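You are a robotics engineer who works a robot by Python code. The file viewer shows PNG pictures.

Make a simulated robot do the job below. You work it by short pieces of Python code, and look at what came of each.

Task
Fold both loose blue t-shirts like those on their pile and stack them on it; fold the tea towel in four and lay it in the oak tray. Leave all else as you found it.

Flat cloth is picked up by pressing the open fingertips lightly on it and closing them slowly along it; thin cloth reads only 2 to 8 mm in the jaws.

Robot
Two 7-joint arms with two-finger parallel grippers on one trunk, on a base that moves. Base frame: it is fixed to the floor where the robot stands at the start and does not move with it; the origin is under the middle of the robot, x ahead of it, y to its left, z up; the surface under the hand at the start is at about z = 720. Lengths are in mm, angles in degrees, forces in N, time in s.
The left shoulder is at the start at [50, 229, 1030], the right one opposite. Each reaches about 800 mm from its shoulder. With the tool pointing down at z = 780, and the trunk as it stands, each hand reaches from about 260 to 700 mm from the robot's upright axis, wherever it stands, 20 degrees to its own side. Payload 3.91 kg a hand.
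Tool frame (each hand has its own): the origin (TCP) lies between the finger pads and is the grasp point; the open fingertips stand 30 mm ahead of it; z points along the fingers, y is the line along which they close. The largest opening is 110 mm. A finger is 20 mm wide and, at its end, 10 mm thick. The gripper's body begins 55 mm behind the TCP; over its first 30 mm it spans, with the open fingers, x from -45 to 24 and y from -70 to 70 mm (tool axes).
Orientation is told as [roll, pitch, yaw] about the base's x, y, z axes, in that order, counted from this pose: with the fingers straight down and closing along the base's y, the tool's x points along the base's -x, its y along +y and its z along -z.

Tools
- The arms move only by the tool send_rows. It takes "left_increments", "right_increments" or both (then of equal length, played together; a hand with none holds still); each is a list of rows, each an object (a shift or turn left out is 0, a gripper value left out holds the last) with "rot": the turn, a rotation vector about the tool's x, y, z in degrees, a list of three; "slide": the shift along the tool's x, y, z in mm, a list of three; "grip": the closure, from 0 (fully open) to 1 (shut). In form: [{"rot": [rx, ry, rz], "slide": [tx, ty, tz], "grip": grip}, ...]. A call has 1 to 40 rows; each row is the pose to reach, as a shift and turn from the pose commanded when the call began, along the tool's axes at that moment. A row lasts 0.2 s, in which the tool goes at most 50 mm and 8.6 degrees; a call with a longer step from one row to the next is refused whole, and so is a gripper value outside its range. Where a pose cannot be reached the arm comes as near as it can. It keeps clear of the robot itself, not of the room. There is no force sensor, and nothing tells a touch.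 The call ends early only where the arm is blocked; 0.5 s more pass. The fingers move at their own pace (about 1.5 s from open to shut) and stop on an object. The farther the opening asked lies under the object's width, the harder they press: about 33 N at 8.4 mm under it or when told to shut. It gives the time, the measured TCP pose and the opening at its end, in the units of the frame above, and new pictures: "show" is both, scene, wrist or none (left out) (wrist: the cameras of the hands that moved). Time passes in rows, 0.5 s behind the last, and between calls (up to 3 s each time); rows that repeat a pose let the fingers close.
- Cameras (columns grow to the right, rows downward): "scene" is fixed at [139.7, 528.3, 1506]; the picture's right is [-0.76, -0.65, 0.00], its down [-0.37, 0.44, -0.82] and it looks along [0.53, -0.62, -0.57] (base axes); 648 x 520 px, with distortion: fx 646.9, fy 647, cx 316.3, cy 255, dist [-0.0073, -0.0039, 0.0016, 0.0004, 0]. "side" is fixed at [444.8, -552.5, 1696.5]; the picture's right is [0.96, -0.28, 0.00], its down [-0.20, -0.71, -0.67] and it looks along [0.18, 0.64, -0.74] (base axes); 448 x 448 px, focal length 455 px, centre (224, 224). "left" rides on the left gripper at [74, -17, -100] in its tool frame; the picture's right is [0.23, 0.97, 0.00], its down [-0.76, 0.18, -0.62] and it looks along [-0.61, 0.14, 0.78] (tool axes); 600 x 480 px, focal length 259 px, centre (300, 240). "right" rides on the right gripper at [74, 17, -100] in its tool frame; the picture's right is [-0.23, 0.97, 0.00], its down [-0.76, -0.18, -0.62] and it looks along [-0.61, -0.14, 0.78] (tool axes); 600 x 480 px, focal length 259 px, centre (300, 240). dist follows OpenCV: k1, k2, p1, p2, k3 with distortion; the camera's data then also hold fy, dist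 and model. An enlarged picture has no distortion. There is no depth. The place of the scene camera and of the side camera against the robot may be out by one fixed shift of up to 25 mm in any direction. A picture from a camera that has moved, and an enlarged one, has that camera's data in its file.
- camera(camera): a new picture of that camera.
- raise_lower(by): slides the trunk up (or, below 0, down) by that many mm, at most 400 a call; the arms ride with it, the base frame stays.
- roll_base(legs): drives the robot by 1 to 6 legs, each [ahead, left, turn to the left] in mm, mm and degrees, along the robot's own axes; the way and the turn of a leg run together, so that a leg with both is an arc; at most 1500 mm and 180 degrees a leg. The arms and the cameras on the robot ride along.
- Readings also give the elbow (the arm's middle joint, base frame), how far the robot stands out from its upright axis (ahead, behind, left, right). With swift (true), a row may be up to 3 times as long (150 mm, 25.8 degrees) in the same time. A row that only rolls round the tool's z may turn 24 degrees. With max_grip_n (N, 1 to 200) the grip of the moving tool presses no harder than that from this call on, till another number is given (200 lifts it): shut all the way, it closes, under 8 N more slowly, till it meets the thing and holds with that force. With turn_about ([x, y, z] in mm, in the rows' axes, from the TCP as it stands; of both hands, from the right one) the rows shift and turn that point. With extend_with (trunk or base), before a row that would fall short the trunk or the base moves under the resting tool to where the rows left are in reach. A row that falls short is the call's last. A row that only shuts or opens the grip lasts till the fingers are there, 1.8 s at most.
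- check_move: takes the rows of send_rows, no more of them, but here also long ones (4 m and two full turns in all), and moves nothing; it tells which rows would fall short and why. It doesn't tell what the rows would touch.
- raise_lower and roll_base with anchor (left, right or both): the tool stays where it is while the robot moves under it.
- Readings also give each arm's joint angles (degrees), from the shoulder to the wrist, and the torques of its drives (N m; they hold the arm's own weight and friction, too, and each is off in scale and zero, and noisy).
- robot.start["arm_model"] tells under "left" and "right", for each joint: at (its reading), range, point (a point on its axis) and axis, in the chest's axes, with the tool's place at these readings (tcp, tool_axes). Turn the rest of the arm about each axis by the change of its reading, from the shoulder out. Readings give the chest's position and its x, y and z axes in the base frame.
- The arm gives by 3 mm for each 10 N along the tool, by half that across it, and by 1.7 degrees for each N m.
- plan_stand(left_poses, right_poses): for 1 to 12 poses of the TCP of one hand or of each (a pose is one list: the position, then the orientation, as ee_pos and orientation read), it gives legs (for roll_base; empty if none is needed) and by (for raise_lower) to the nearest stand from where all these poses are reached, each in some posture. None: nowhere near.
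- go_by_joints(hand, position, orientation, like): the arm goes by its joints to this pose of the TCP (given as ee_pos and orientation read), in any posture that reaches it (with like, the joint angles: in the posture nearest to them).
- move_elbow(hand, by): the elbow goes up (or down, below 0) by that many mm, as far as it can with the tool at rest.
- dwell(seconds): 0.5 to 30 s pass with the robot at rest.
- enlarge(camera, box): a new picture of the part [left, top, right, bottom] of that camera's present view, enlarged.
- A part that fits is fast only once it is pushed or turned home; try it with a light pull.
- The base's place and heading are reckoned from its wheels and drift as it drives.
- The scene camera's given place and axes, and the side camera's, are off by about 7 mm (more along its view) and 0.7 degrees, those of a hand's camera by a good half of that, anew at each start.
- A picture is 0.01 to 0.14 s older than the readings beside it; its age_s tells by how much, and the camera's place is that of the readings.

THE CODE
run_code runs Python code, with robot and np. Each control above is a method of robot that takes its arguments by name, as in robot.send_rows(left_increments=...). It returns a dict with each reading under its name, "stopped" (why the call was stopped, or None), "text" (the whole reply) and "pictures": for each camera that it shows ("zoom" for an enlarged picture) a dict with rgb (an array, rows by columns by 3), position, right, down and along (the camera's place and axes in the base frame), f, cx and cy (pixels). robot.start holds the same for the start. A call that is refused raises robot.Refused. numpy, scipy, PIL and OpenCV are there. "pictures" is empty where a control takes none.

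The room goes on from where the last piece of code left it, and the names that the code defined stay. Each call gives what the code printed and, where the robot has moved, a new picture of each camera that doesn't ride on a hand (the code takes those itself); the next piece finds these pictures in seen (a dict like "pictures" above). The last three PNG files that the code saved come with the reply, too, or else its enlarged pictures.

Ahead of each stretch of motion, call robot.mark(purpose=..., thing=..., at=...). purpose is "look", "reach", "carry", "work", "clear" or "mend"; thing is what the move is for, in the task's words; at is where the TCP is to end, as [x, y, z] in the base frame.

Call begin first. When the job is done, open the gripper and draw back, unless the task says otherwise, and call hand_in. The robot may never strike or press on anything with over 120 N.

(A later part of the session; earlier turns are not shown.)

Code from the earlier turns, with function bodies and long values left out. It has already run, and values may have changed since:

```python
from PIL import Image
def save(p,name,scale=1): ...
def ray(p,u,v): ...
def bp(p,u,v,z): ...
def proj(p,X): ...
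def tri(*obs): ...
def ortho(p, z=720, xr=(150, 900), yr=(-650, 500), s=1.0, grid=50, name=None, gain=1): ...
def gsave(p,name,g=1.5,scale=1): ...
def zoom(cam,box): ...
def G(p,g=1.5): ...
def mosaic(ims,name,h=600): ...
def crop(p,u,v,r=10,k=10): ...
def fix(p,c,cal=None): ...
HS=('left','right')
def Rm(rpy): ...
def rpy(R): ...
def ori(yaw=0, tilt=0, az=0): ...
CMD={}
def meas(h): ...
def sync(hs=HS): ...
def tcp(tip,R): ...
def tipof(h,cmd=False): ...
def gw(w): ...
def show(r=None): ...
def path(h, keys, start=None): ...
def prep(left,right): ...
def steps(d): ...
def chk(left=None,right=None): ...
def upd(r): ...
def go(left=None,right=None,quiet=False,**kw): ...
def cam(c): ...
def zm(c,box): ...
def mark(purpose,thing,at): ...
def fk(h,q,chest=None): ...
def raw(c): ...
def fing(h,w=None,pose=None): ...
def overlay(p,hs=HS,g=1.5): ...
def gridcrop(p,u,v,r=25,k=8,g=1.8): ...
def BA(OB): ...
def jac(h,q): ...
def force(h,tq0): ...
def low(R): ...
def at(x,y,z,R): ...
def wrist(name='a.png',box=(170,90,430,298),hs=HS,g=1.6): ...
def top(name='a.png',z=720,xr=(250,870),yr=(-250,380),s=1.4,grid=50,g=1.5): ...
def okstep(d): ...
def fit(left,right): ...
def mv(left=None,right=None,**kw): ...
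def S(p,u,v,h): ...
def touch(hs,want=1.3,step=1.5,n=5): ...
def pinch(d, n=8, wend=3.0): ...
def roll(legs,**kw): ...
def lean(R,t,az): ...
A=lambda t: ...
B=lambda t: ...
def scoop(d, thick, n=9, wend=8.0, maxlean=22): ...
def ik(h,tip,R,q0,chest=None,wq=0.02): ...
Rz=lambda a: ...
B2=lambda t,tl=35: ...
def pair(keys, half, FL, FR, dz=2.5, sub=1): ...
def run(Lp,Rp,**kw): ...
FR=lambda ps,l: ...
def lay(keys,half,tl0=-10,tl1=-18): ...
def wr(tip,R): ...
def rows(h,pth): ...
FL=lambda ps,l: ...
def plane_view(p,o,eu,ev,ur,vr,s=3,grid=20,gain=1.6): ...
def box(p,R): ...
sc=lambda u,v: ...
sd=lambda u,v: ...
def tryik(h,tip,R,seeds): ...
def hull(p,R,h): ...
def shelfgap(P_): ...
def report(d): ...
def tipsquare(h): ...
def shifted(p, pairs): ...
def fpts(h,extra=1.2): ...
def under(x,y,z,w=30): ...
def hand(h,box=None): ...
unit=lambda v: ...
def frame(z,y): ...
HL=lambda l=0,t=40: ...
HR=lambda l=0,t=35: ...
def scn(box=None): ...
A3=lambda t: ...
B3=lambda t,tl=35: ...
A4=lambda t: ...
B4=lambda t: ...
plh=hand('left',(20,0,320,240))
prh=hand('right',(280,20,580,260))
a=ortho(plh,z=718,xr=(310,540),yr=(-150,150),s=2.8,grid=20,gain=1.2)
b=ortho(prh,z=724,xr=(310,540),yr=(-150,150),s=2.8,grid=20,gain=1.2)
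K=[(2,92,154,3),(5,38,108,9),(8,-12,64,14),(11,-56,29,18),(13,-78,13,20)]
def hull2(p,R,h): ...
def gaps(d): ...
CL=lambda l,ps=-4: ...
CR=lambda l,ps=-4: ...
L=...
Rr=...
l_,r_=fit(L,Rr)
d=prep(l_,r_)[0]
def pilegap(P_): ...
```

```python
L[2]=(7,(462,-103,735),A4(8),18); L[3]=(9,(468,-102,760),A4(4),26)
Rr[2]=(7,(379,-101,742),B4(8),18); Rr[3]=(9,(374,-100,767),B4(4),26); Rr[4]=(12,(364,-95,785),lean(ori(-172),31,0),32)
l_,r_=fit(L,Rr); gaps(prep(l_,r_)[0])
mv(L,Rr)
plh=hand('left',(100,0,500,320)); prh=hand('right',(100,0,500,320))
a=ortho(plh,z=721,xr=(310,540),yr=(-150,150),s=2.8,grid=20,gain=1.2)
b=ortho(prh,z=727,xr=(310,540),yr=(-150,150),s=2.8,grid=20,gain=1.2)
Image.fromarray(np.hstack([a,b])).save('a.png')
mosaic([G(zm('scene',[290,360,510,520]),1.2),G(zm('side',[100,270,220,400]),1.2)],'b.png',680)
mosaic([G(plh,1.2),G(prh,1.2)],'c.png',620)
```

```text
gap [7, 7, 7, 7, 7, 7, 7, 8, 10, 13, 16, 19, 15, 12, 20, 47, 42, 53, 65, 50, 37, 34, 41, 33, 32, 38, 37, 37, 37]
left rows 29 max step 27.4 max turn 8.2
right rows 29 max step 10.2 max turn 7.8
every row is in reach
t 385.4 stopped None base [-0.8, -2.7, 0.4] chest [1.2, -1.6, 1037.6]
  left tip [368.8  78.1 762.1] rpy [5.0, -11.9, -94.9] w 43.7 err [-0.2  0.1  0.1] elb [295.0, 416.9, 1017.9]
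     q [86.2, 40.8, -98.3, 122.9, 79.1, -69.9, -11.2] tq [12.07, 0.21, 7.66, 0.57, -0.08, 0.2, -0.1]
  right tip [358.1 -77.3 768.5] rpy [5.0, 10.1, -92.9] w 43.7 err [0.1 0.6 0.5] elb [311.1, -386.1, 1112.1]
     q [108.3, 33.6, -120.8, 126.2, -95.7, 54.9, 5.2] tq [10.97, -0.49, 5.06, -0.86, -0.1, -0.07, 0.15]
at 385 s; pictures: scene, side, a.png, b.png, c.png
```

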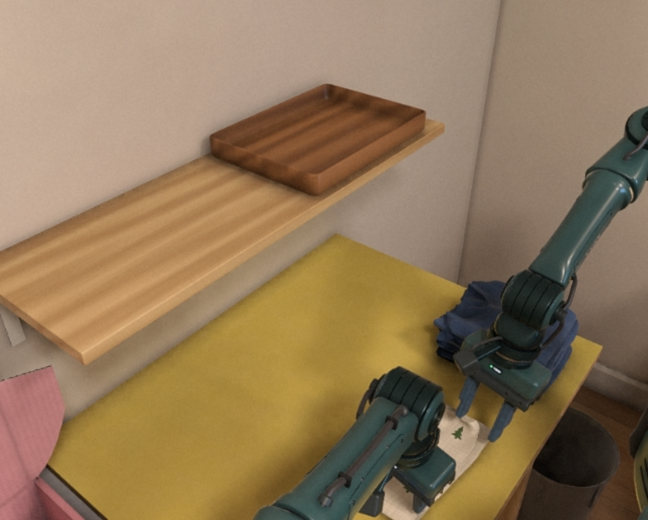

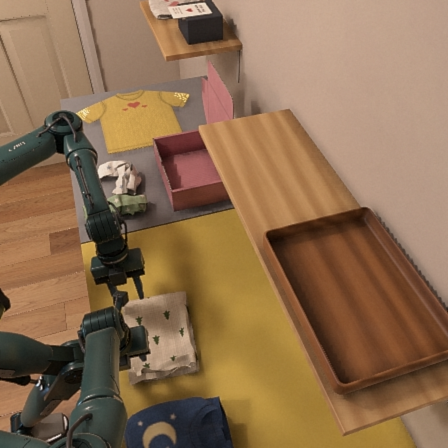

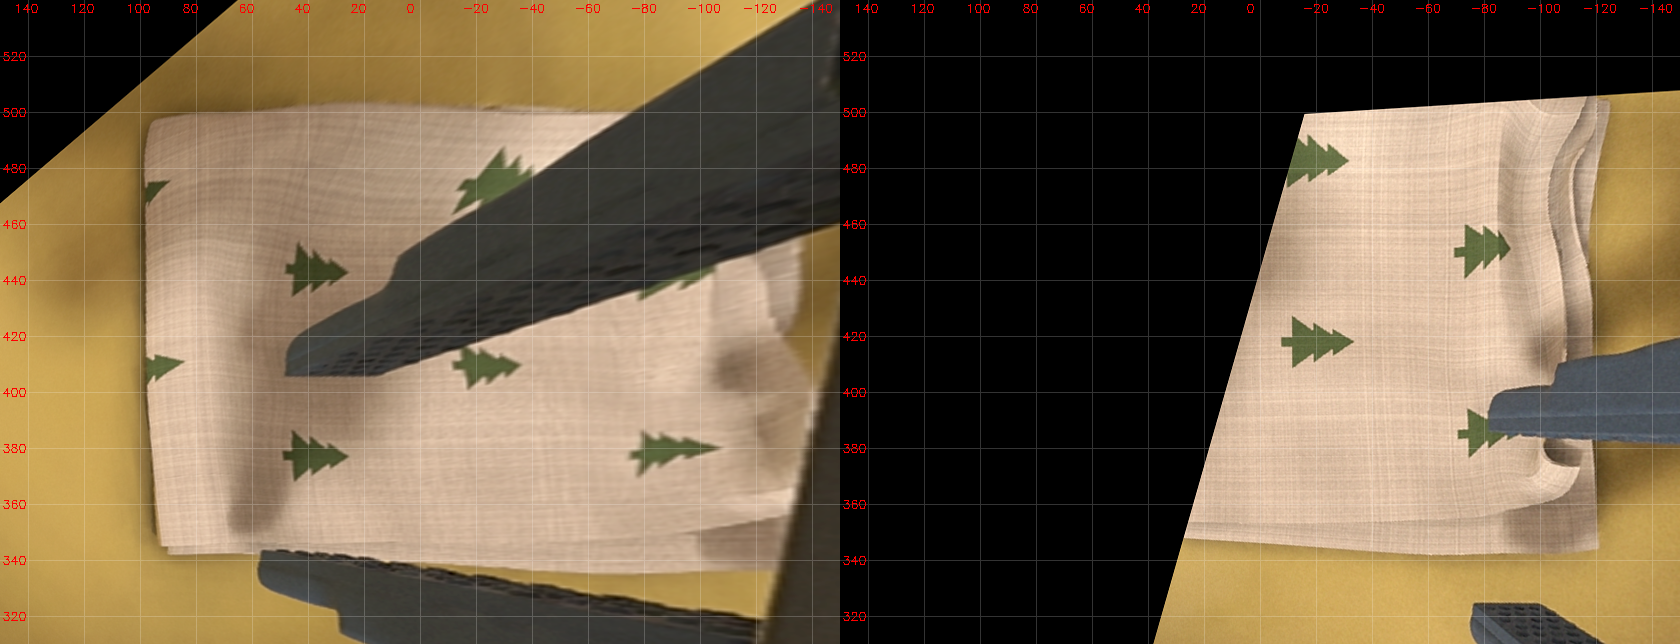

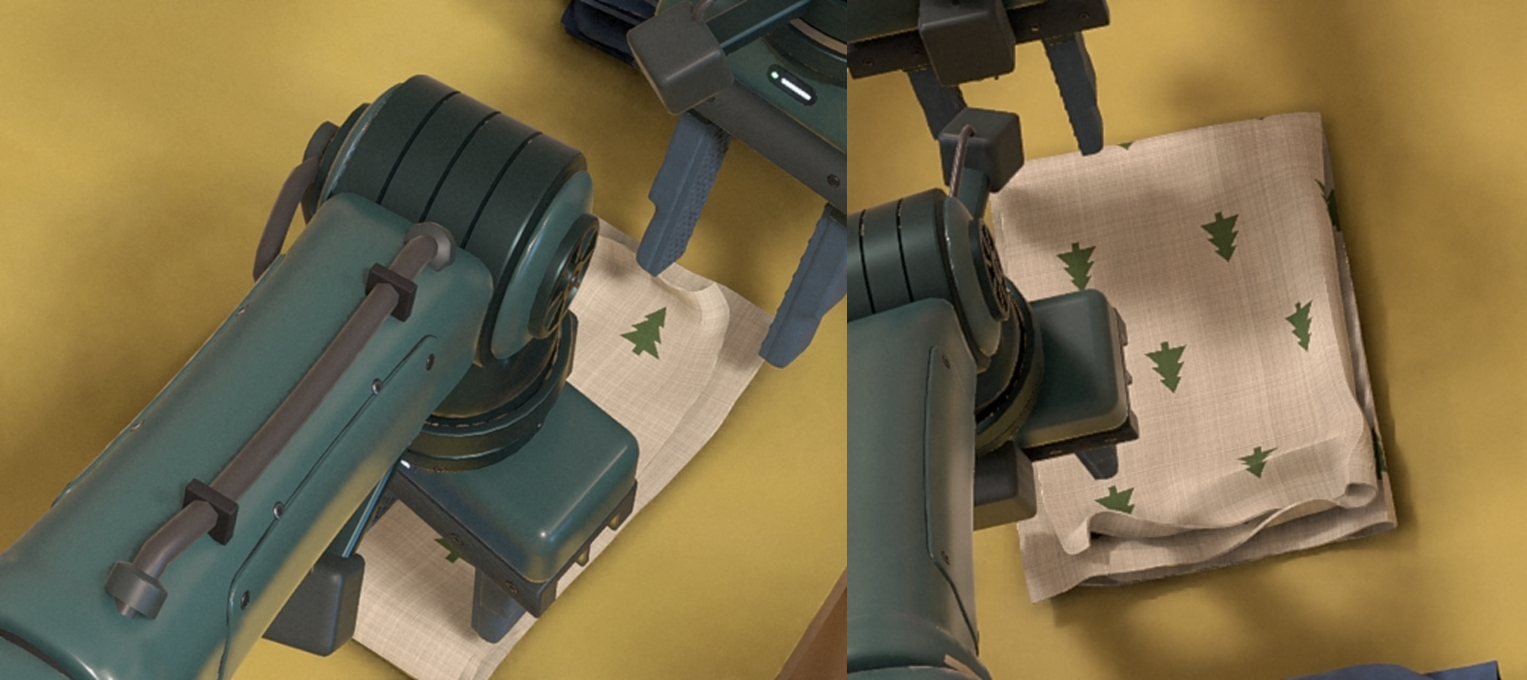

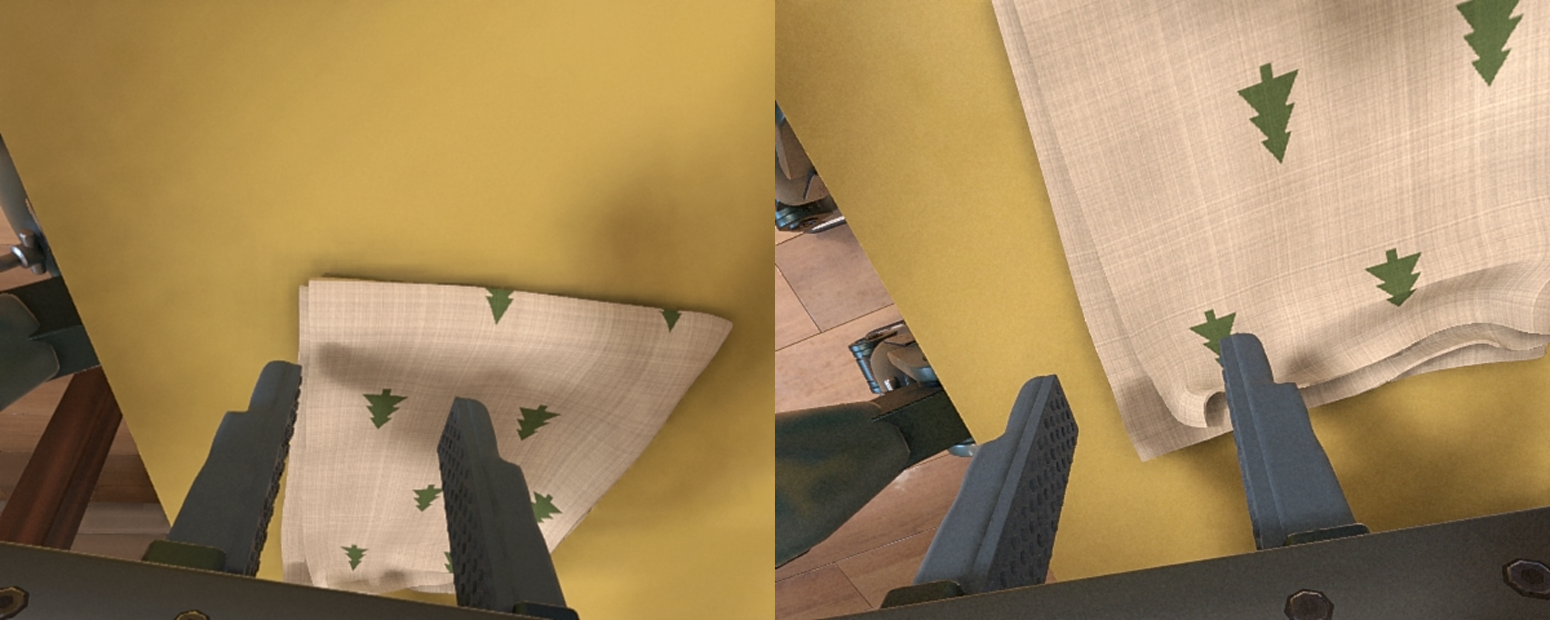

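```python
mark('reach','folded tea towel, near edge',(357,72,749))
RLg=CL(6,-3); RRg=CR(5.5,-2)
mv([(2,(358,73,742),RLg,41),(4,at(357.5,72,717.5,RLg),None,41)],[(2,(360,-83,748),RRg,46),(4,at(360,-84,723.5,RRg),None,46)],quiet=True)
touch(HS,want=1.6)
show()
wrist('c.png',box=(170,110,430,318),g=1.3)
ps_=zm('scene',[195,70,445,210]); pd_=zm('side',[255,195,448,400])
mosaic([G(ps_,1.3),G(pd_,1.3)],'b.png',760)
```

```text
left rows 4 max step 14.3 max turn 0.7
right rows 4 max step 14.1 max turn 1.0
every row is in reach
touch left [357.2  72.2 722.5] defl [-0.3  0.2  3.1]
touch right [359.8 -84.1 725.1] defl [-0.2 -0.1  2.2]
t 387.3 stopped None base [-0.9, -2.7, 0.4] chest [0.6, -1.6, 1037.8]
  left tip [357.2  72.2 722.5] rpy [6.1, -12.0, -94.3] w 40.8 err [-0.3  0.2  3.1] elb [295.9, 411.0, 995.0]
     q [81.1, 39.5, -101.5, 123.5, 70.0, -67.0, -6.6] tq [9.08, -0.08, 4.74, 0.6, -0.26, 0.18, -0.15]
  right tip [359.8 -84.1 725.1] rpy [5.6, 10.2, -90.8] w 46.0 err [-0.2 -0.2  2.2] elb [316.9, -385.1, 1085.0]
     q [102.4, 33.4, -124.2, 124.2, -104.0, 51.7, 5.0] tq [9.14, -0.78, 3.71, -0.11, -0.15, 0.0, 0.19]
at 387 s; pictures: scene, side, c.png, b.png
```

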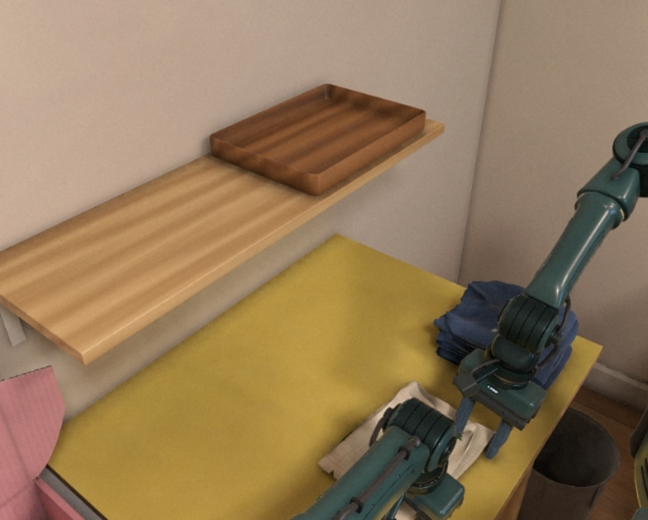

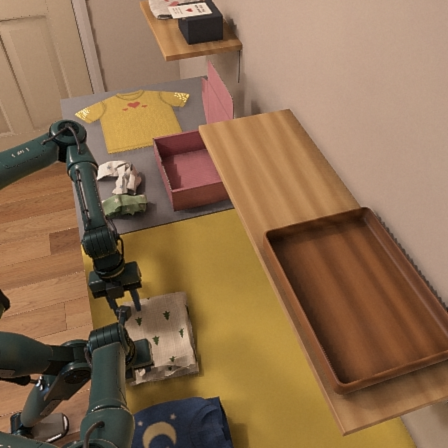

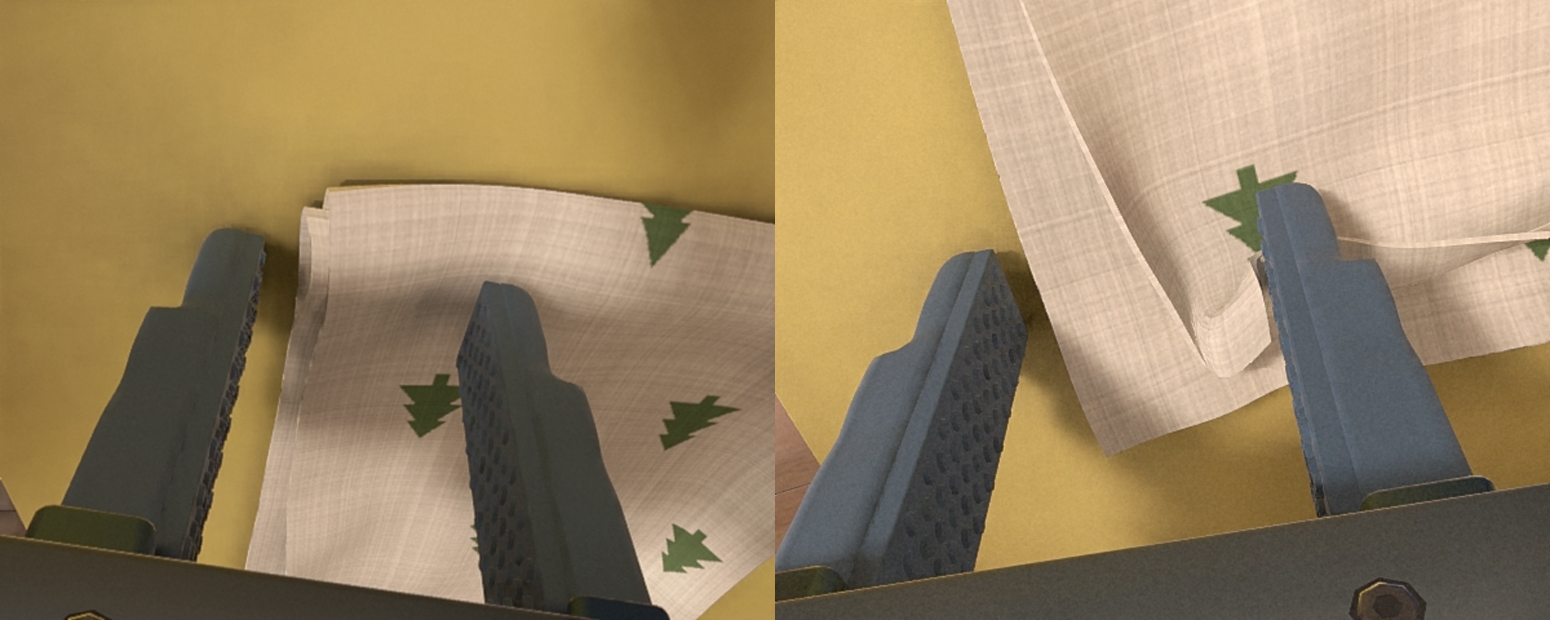

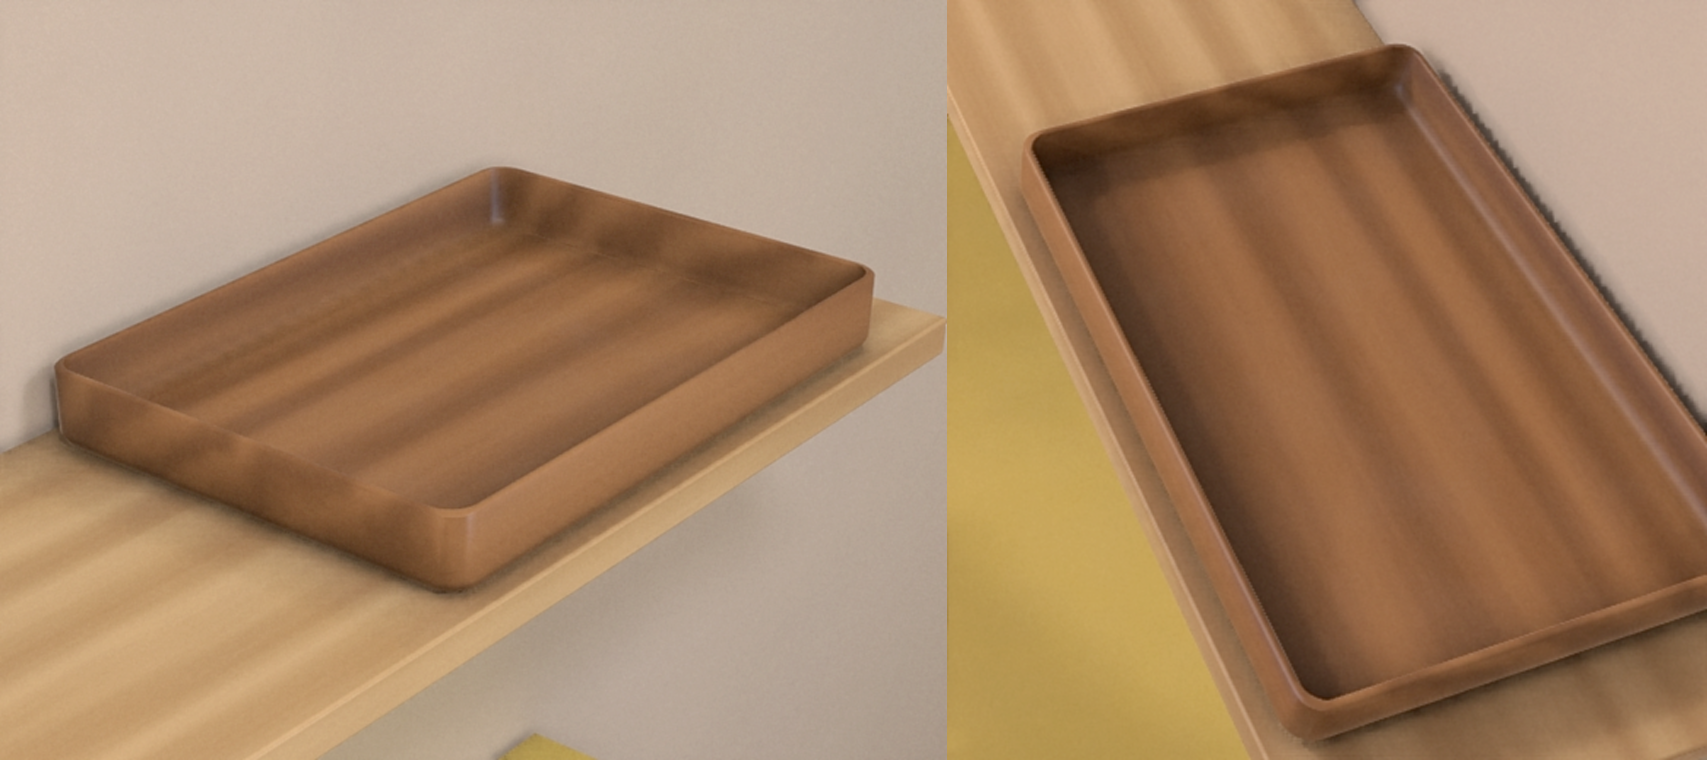

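```python
mv([(1,tipof('left',True)+[0,0,1.2],None,None)],None,quiet=True) if False else None
CMD['left']=(CMD['left'][0],CMD['left'][1])
scoop({'left':-3,'right':-2},4.6,n=9,wend=5.,maxlean=17)
wrist('c.png',box=(170,110,430,318),g=1.3)
for nm,a,b in [('near-left',(455,514),(1030-947,137)),('far-left',(60,366),(1408-947,47)),('near-right',(870,270),(1312-947,712))]:
    print(nm,tri(S(ps_,*a,760),S(pd_,*b,760)))
a=ortho(pd_,z=1076,xr=(610,880),yr=(-410,-30),s=2.3,grid=20,gain=1.4); b=ortho(ps_,z=1076,xr=(610,880),yr=(-410,-30),s=2.3,grid=20,gain=1.4)
Image.fromarray(np.hstack([a,b])).save('a.png')
```

```text
left rows 12 max step 1.9 max turn 3.6
right rows 12 max step 2.3 max turn 3.4
every row is in reach
t 394.6 stopped None base [-0.9, -2.7, 0.4] chest [0.1, -1.6, 1038.6]
  left tip [373.5  70.6 722.7] rpy [17.3, -11.5, -96.9] w 6.2 err [-1.9 -0.4  1.9] elb [293.0, 413.8, 989.1]
     q [79.7, 40.1, -103.1, 127.4, 54.4, -66.8, -0.5] tq [11.11, 1.06, 6.25, -0.99, -1.25, -0.03, -0.14]
  right tip [379.7 -84.  727. ] rpy [17.4, 9.7, -88.8] w 5.7 err [-0.9  0.6  2.6] elb [319.9, -382.0, 1082.1]
     q [101.6, 32.7, -125.5, 128.0, -122.8, 54.9, 17.5] tq [9.29, -0.42, 2.96, -0.93, -0.17, 0.23, 0.12]
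near-left (array([ 641.2,  -67.6, 1074.2]), [1.6, 1.6])
far-left (array([ 845.8,  -61.1, 1072.1]), [0.8, 0.8])
near-right (array([ 651.7, -360.1, 1072. ]), [0.4, 0.4])
at 395 s; pictures: scene, side, c.png, a.png
```

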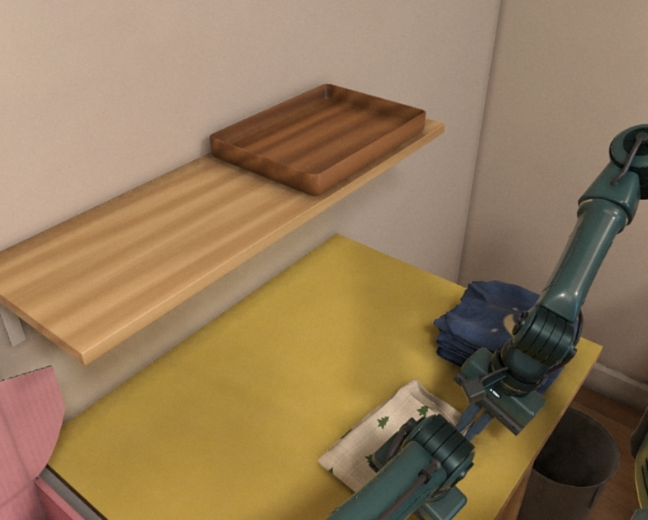

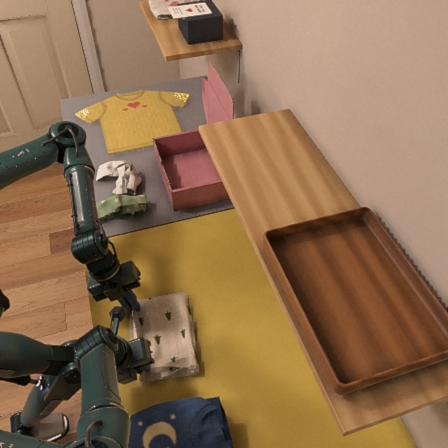

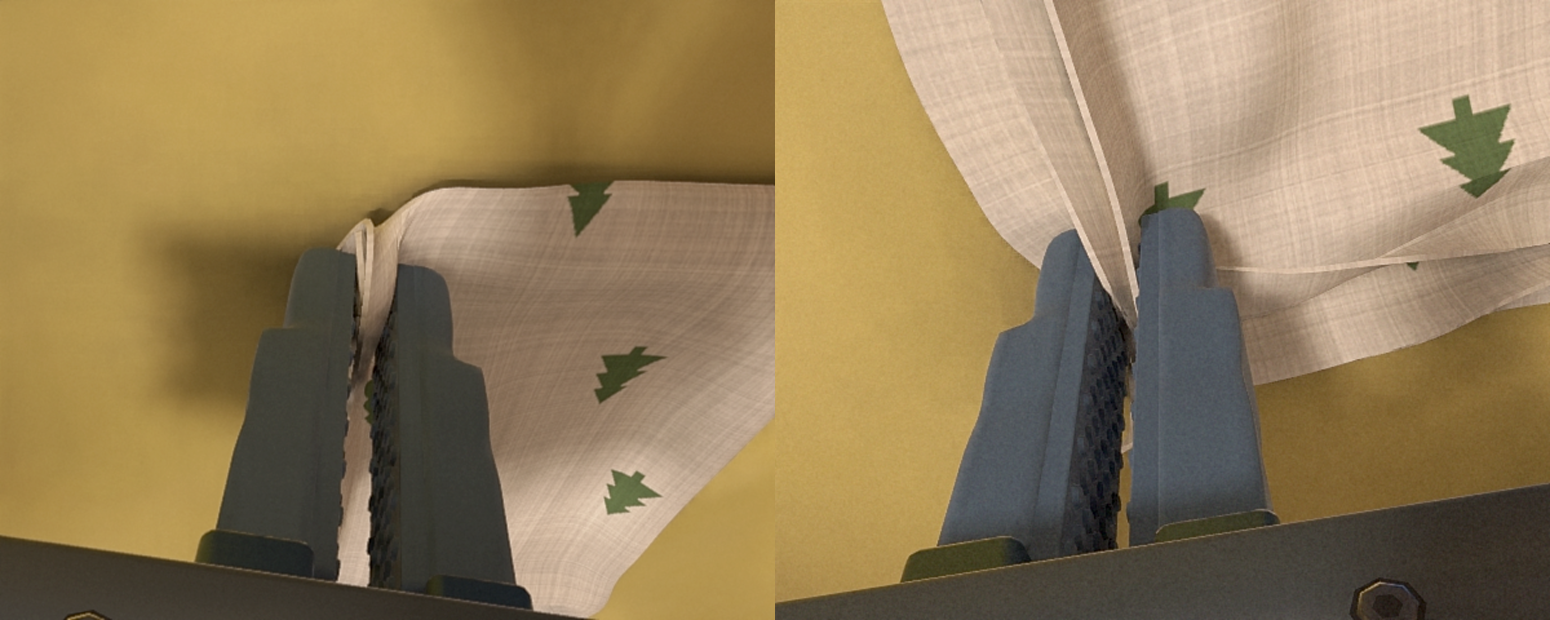

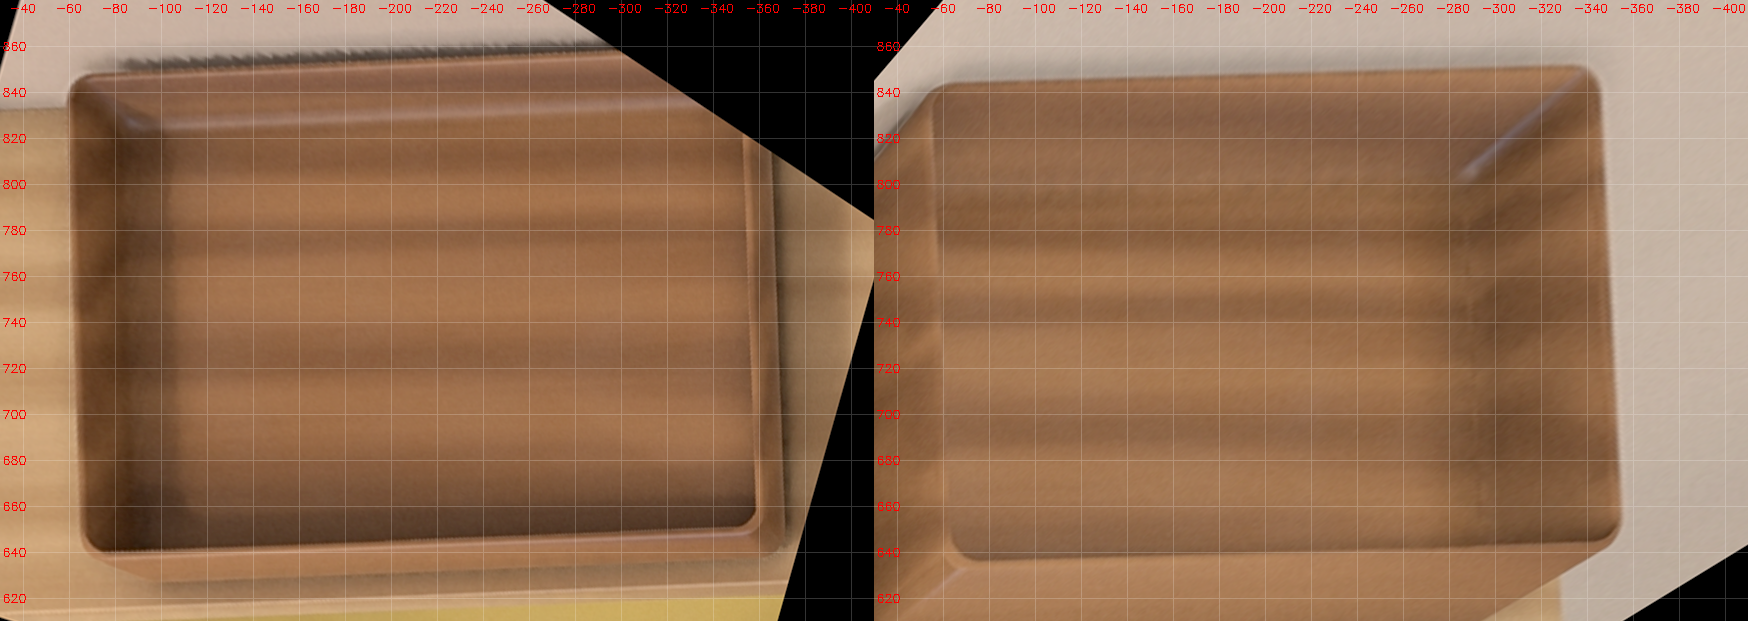

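```python
mark('carry','folded tea towel to the oak tray',(690,-125,1080))
mv([(2,(378,71,738),CL(17,-3),None),(5,(404,70,776),CL(15,-3),None)],[(2,(383,-85,742),CR(17,-2),None),(5,(409,-86,780),CR(15,-2),None)])
mosaic([G(hand('left'),1.3),G(hand('right'),1.3)],'c.png',600)
mosaic([G(zm('scene',[300,350,520,520]),1.3),G(zm('side',[110,280,220,400]),1.3)],'b.png',680)
```

```text
left rows 5 max step 20.4 max turn 0.8
right rows 5 max step 20.4 max turn 0.8
every row is in reach
t 396.6 stopped None base [-0.8, -2.7, 0.4] chest [1.2, -1.5, 1036.9]
  left tip [403.4  70.  775.5] rpy [15.5, -11.5, -96.1] w 4.7 err [-0.7 -0.  -0.5] elb [299.1, 412.0, 1021.9]
     q [87.4, 39.7, -98.1, 123.6, 69.1, -69.0, -7.0] tq [11.83, 1.13, 7.11, 0.37, -0.44, -0.09, -0.07]
  right tip [409.4 -85.9 779.6] rpy [15.2, 9.8, -89.2] w 5.2 err [ 0.4  0.  -0.4] elb [305.9, -389.9, 1118.9]
     q [110.3, 34.4, -122.2, 124.0, -104.2, 53.9, 4.0] tq [10.88, 0.03, 4.48, -1.69, -0.25, 0.2, 0.1]
at 397 s; pictures: scene, side, c.png, b.png
```

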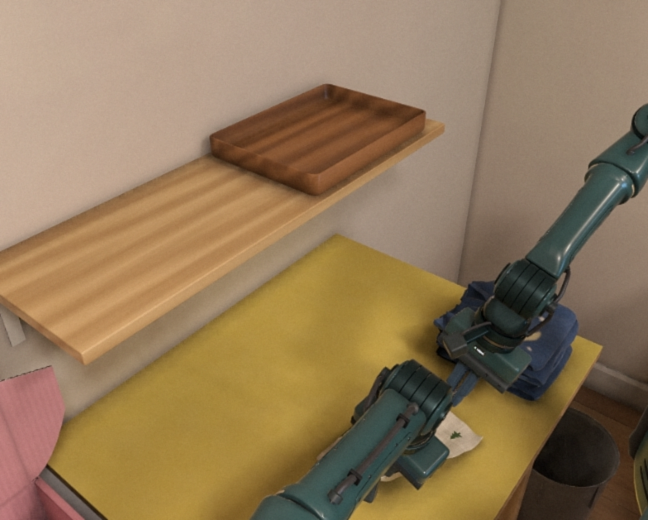

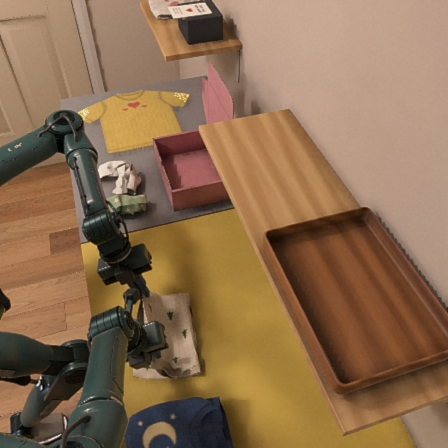

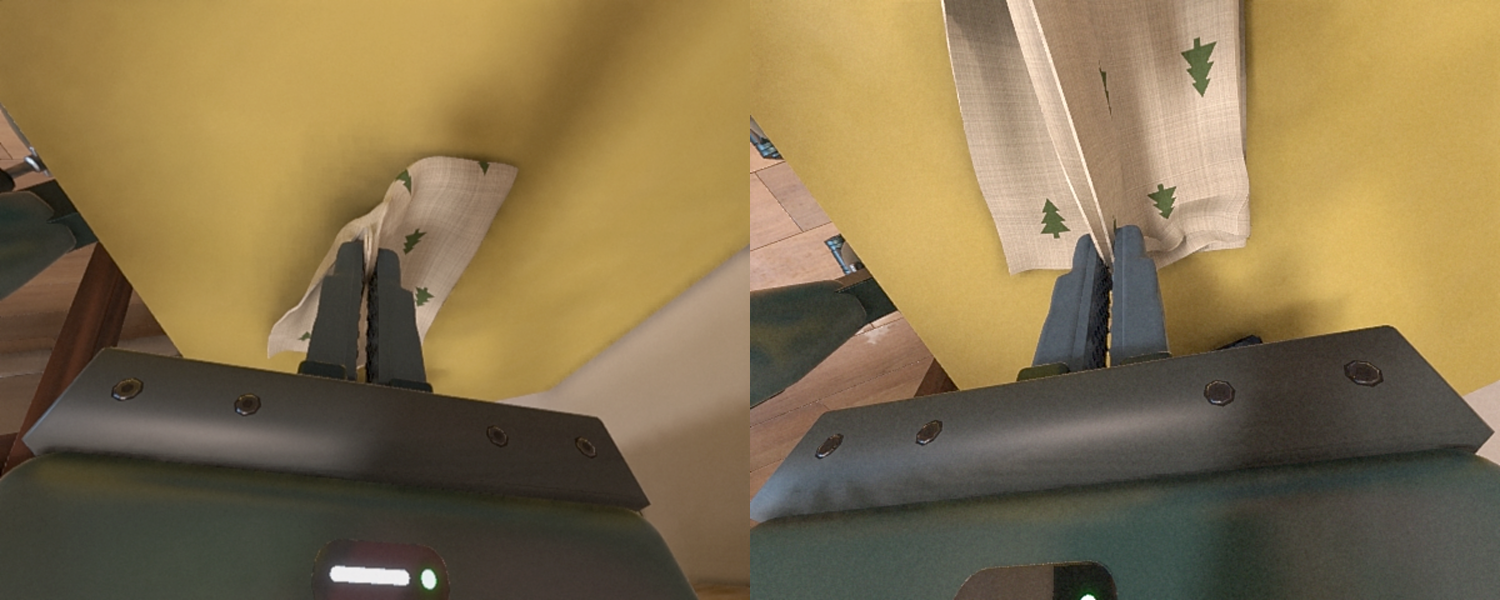

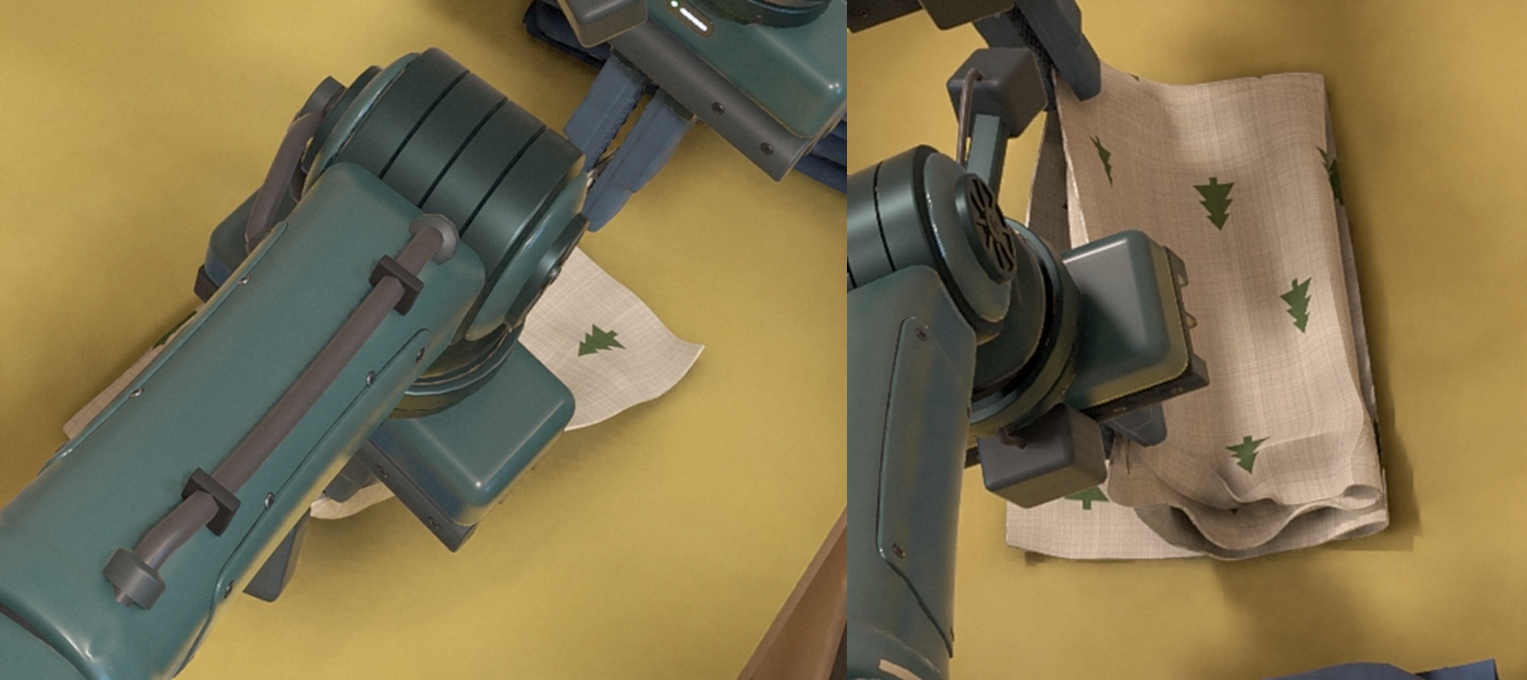

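```python
mark('mend','tea towel: lower layers missed by the right hand',(362,-58,752))
RRg=CR(5,-2)
mv([(4,(377,71,730),CL(17,-3),None)],[(4,(381,-84,734),CR(16,-2),None),(7,(372,-84,738),CR(10,-2),24),(10,(362,-66,748),RRg,50),(11,(361,-59,746),None,50)])
prh=hand('right',(100,0,500,320))
b=ortho(prh,z=726,xr=(310,460),yr=(-150,30),s=4,grid=20,gain=1.2)
mosaic([b,G(prh,1.2)],'c.png',640)
```

```text
left rows 11 max step 18.6 max turn 0.6
right rows 11 max step 18.5 max turn 2.2
every row is in reach
t 399.4 stopped None base [-0.8, -2.7, 0.4] chest [1.2, -1.3, 1037.8]
  left tip [376.2  71.3 729.8] rpy [17.4, -11.6, -96.5] w 4.7 err [-0.9  0.3 -0.3] elb [294.1, 414.9, 994.0]
     q [80.9, 40.2, -102.7, 127.8, 55.6, -67.2, -0.3] tq [11.34, 0.54, 7.11, 1.51, -0.39, 0.21, -0.1]
  right tip [360.7 -59.6 745.5] rpy [5.1, 9.8, -91.0] w 50.4 err [-0.3 -0.5 -0.5] elb [327.1, -362.0, 1102.3]
     q [105.4, 28.5, -122.2, 122.9, -98.5, 52.7, 6.5] tq [11.47, 0.06, 4.85, -1.03, -0.07, -0.15, 0.07]
at 399 s; pictures: scene, side, c.png
```

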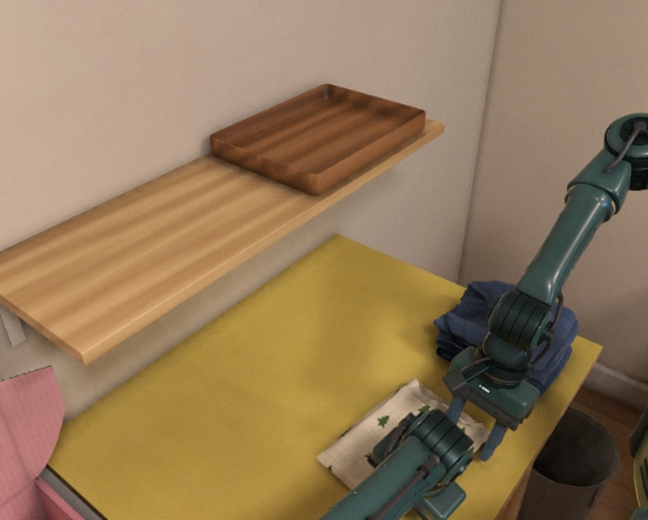

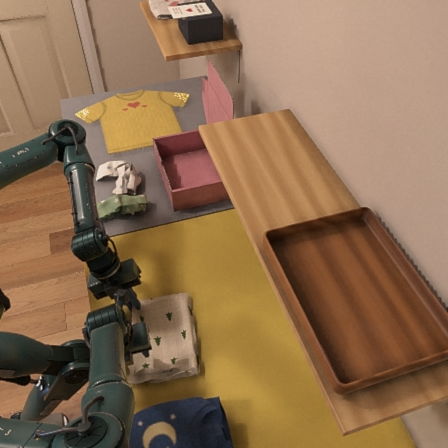

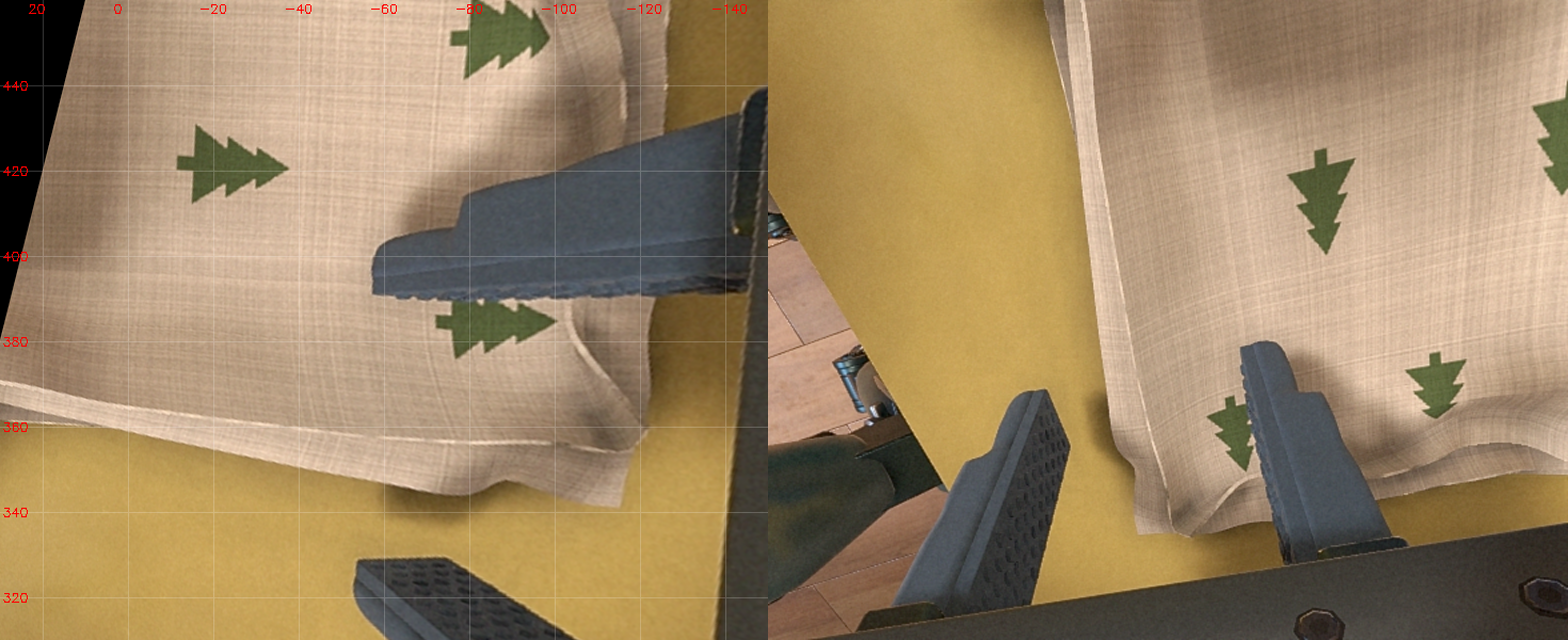

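```python
mv(None,[(3,at(365.5,-53,723,RRg),RRg,50)],quiet=True)
touch(['right'],want=2.0)
p1=G(hand('right',(170,110,430,318)),1.3)
scoop({'right':-2},4.8,n=10,wend=4.5,maxlean=19)
mosaic([p1,G(hand('right',(170,60,430,268)),1.3)],'c.png',620)
```

```text
right rows 3 max step 10.9 max turn 0.0
every row is in reach
touch right [364.7 -53.9 724.5] defl [-0.8 -0.9  2.6]
right rows 13 max step 2.2 max turn 3.6
every row is in reach
t 403.5 stopped None base [-0.9, -2.7, 0.4] chest [0.3, -1.5, 1039.5]
  left tip [375.8  71.3 730.1] rpy [17.5, -11.6, -96.5] w 4.7 err [-1.3  0.3  0. ] elb [293.9, 414.1, 995.0]
     q [80.7, 40.2, -102.8, 127.7, 55.3, -67.1, -0.2] tq [11.65, 0.45, 7.05, 1.47, -0.37, 0.19, -0.11]
  right tip [385.3 -53.4 726.1] rpy [18.9, 9.4, -88.6] w 7.0 err [-2.8  0.4  2.8] elb [337.1, -346.0, 1086.8]
     q [101.7, 25.2, -125.2, 124.9, -123.3, 55.2, 22.7] tq [10.13, 0.04, 2.99, -2.83, -0.76, 0.33, 0.1]
at 404 s; pictures: scene, side, c.png
```

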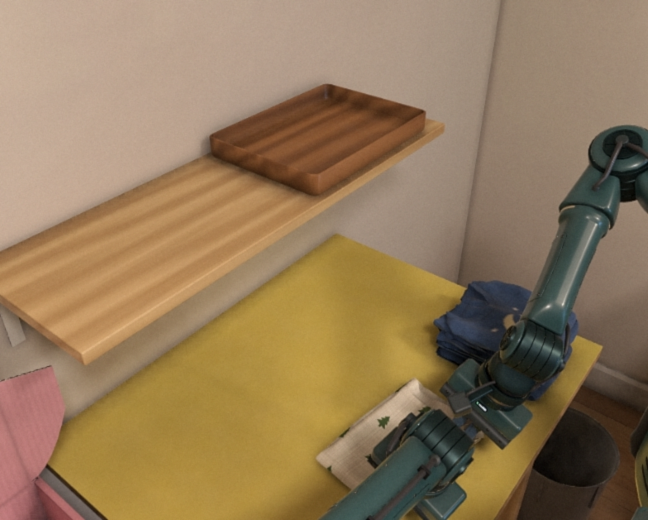

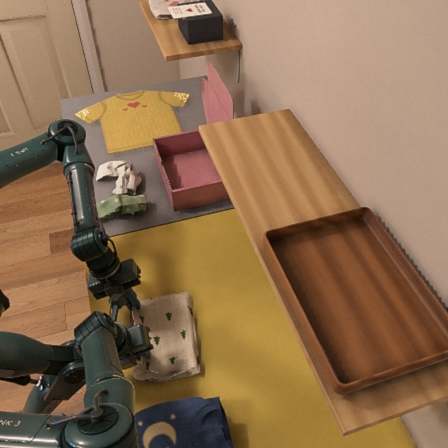

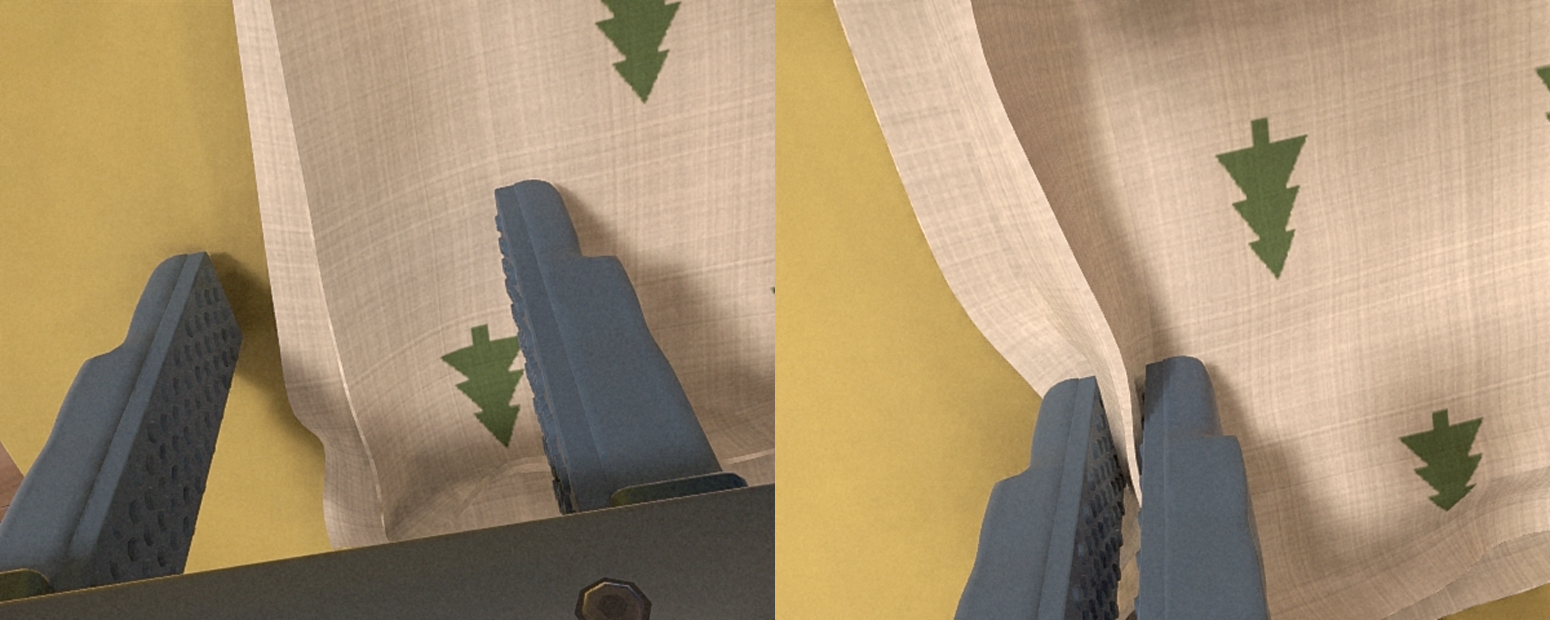

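```python
mv([(2,(379,71,740),CL(17,-3),None),(5,(404,70,776),CL(15,-3),None)],[(2,(389,-54,742),CR(18,-2),None),(5,(414,-55,780),CR(15,-2),None)])
mosaic([G(hand('left'),1.3),G(hand('right'),1.3)],'c.png',600)
mosaic([G(zm('scene',[300,350,520,520]),1.3),G(zm('side',[110,280,220,400]),1.3)],'b.png',680)
```

```text
left rows 5 max step 20.0 max turn 0.8
right rows 5 max step 20.4 max turn 1.1
every row is in reach
t 404.9 stopped None base [-0.9, -2.7, 0.4] chest [0.9, -1.6, 1038.4]
  left tip [403.4  70.  776.4] rpy [15.3, -11.5, -96.1] w 4.7 err [-0.6 -0.   0.5] elb [300.0, 412.1, 1026.0]
     q [87.9, 39.6, -98.7, 123.5, 69.5, -68.6, -7.1] tq [12.43, -0.13, 7.54, 0.36, -0.41, 0.14, -0.08]
  right tip [413.8 -54.8 779.8] rpy [15.4, 9.9, -89.2] w 5.2 err [-0.3  0.  -0.2] elb [322.1, -358.1, 1125.0]
     q [110.0, 27.8, -121.5, 120.6, -103.3, 53.2, 7.5] tq [11.47, -0.91, 5.16, -1.54, -0.31, -0.01, 0.2]
at 405 s; pictures: scene, side, c.png, b.png
```

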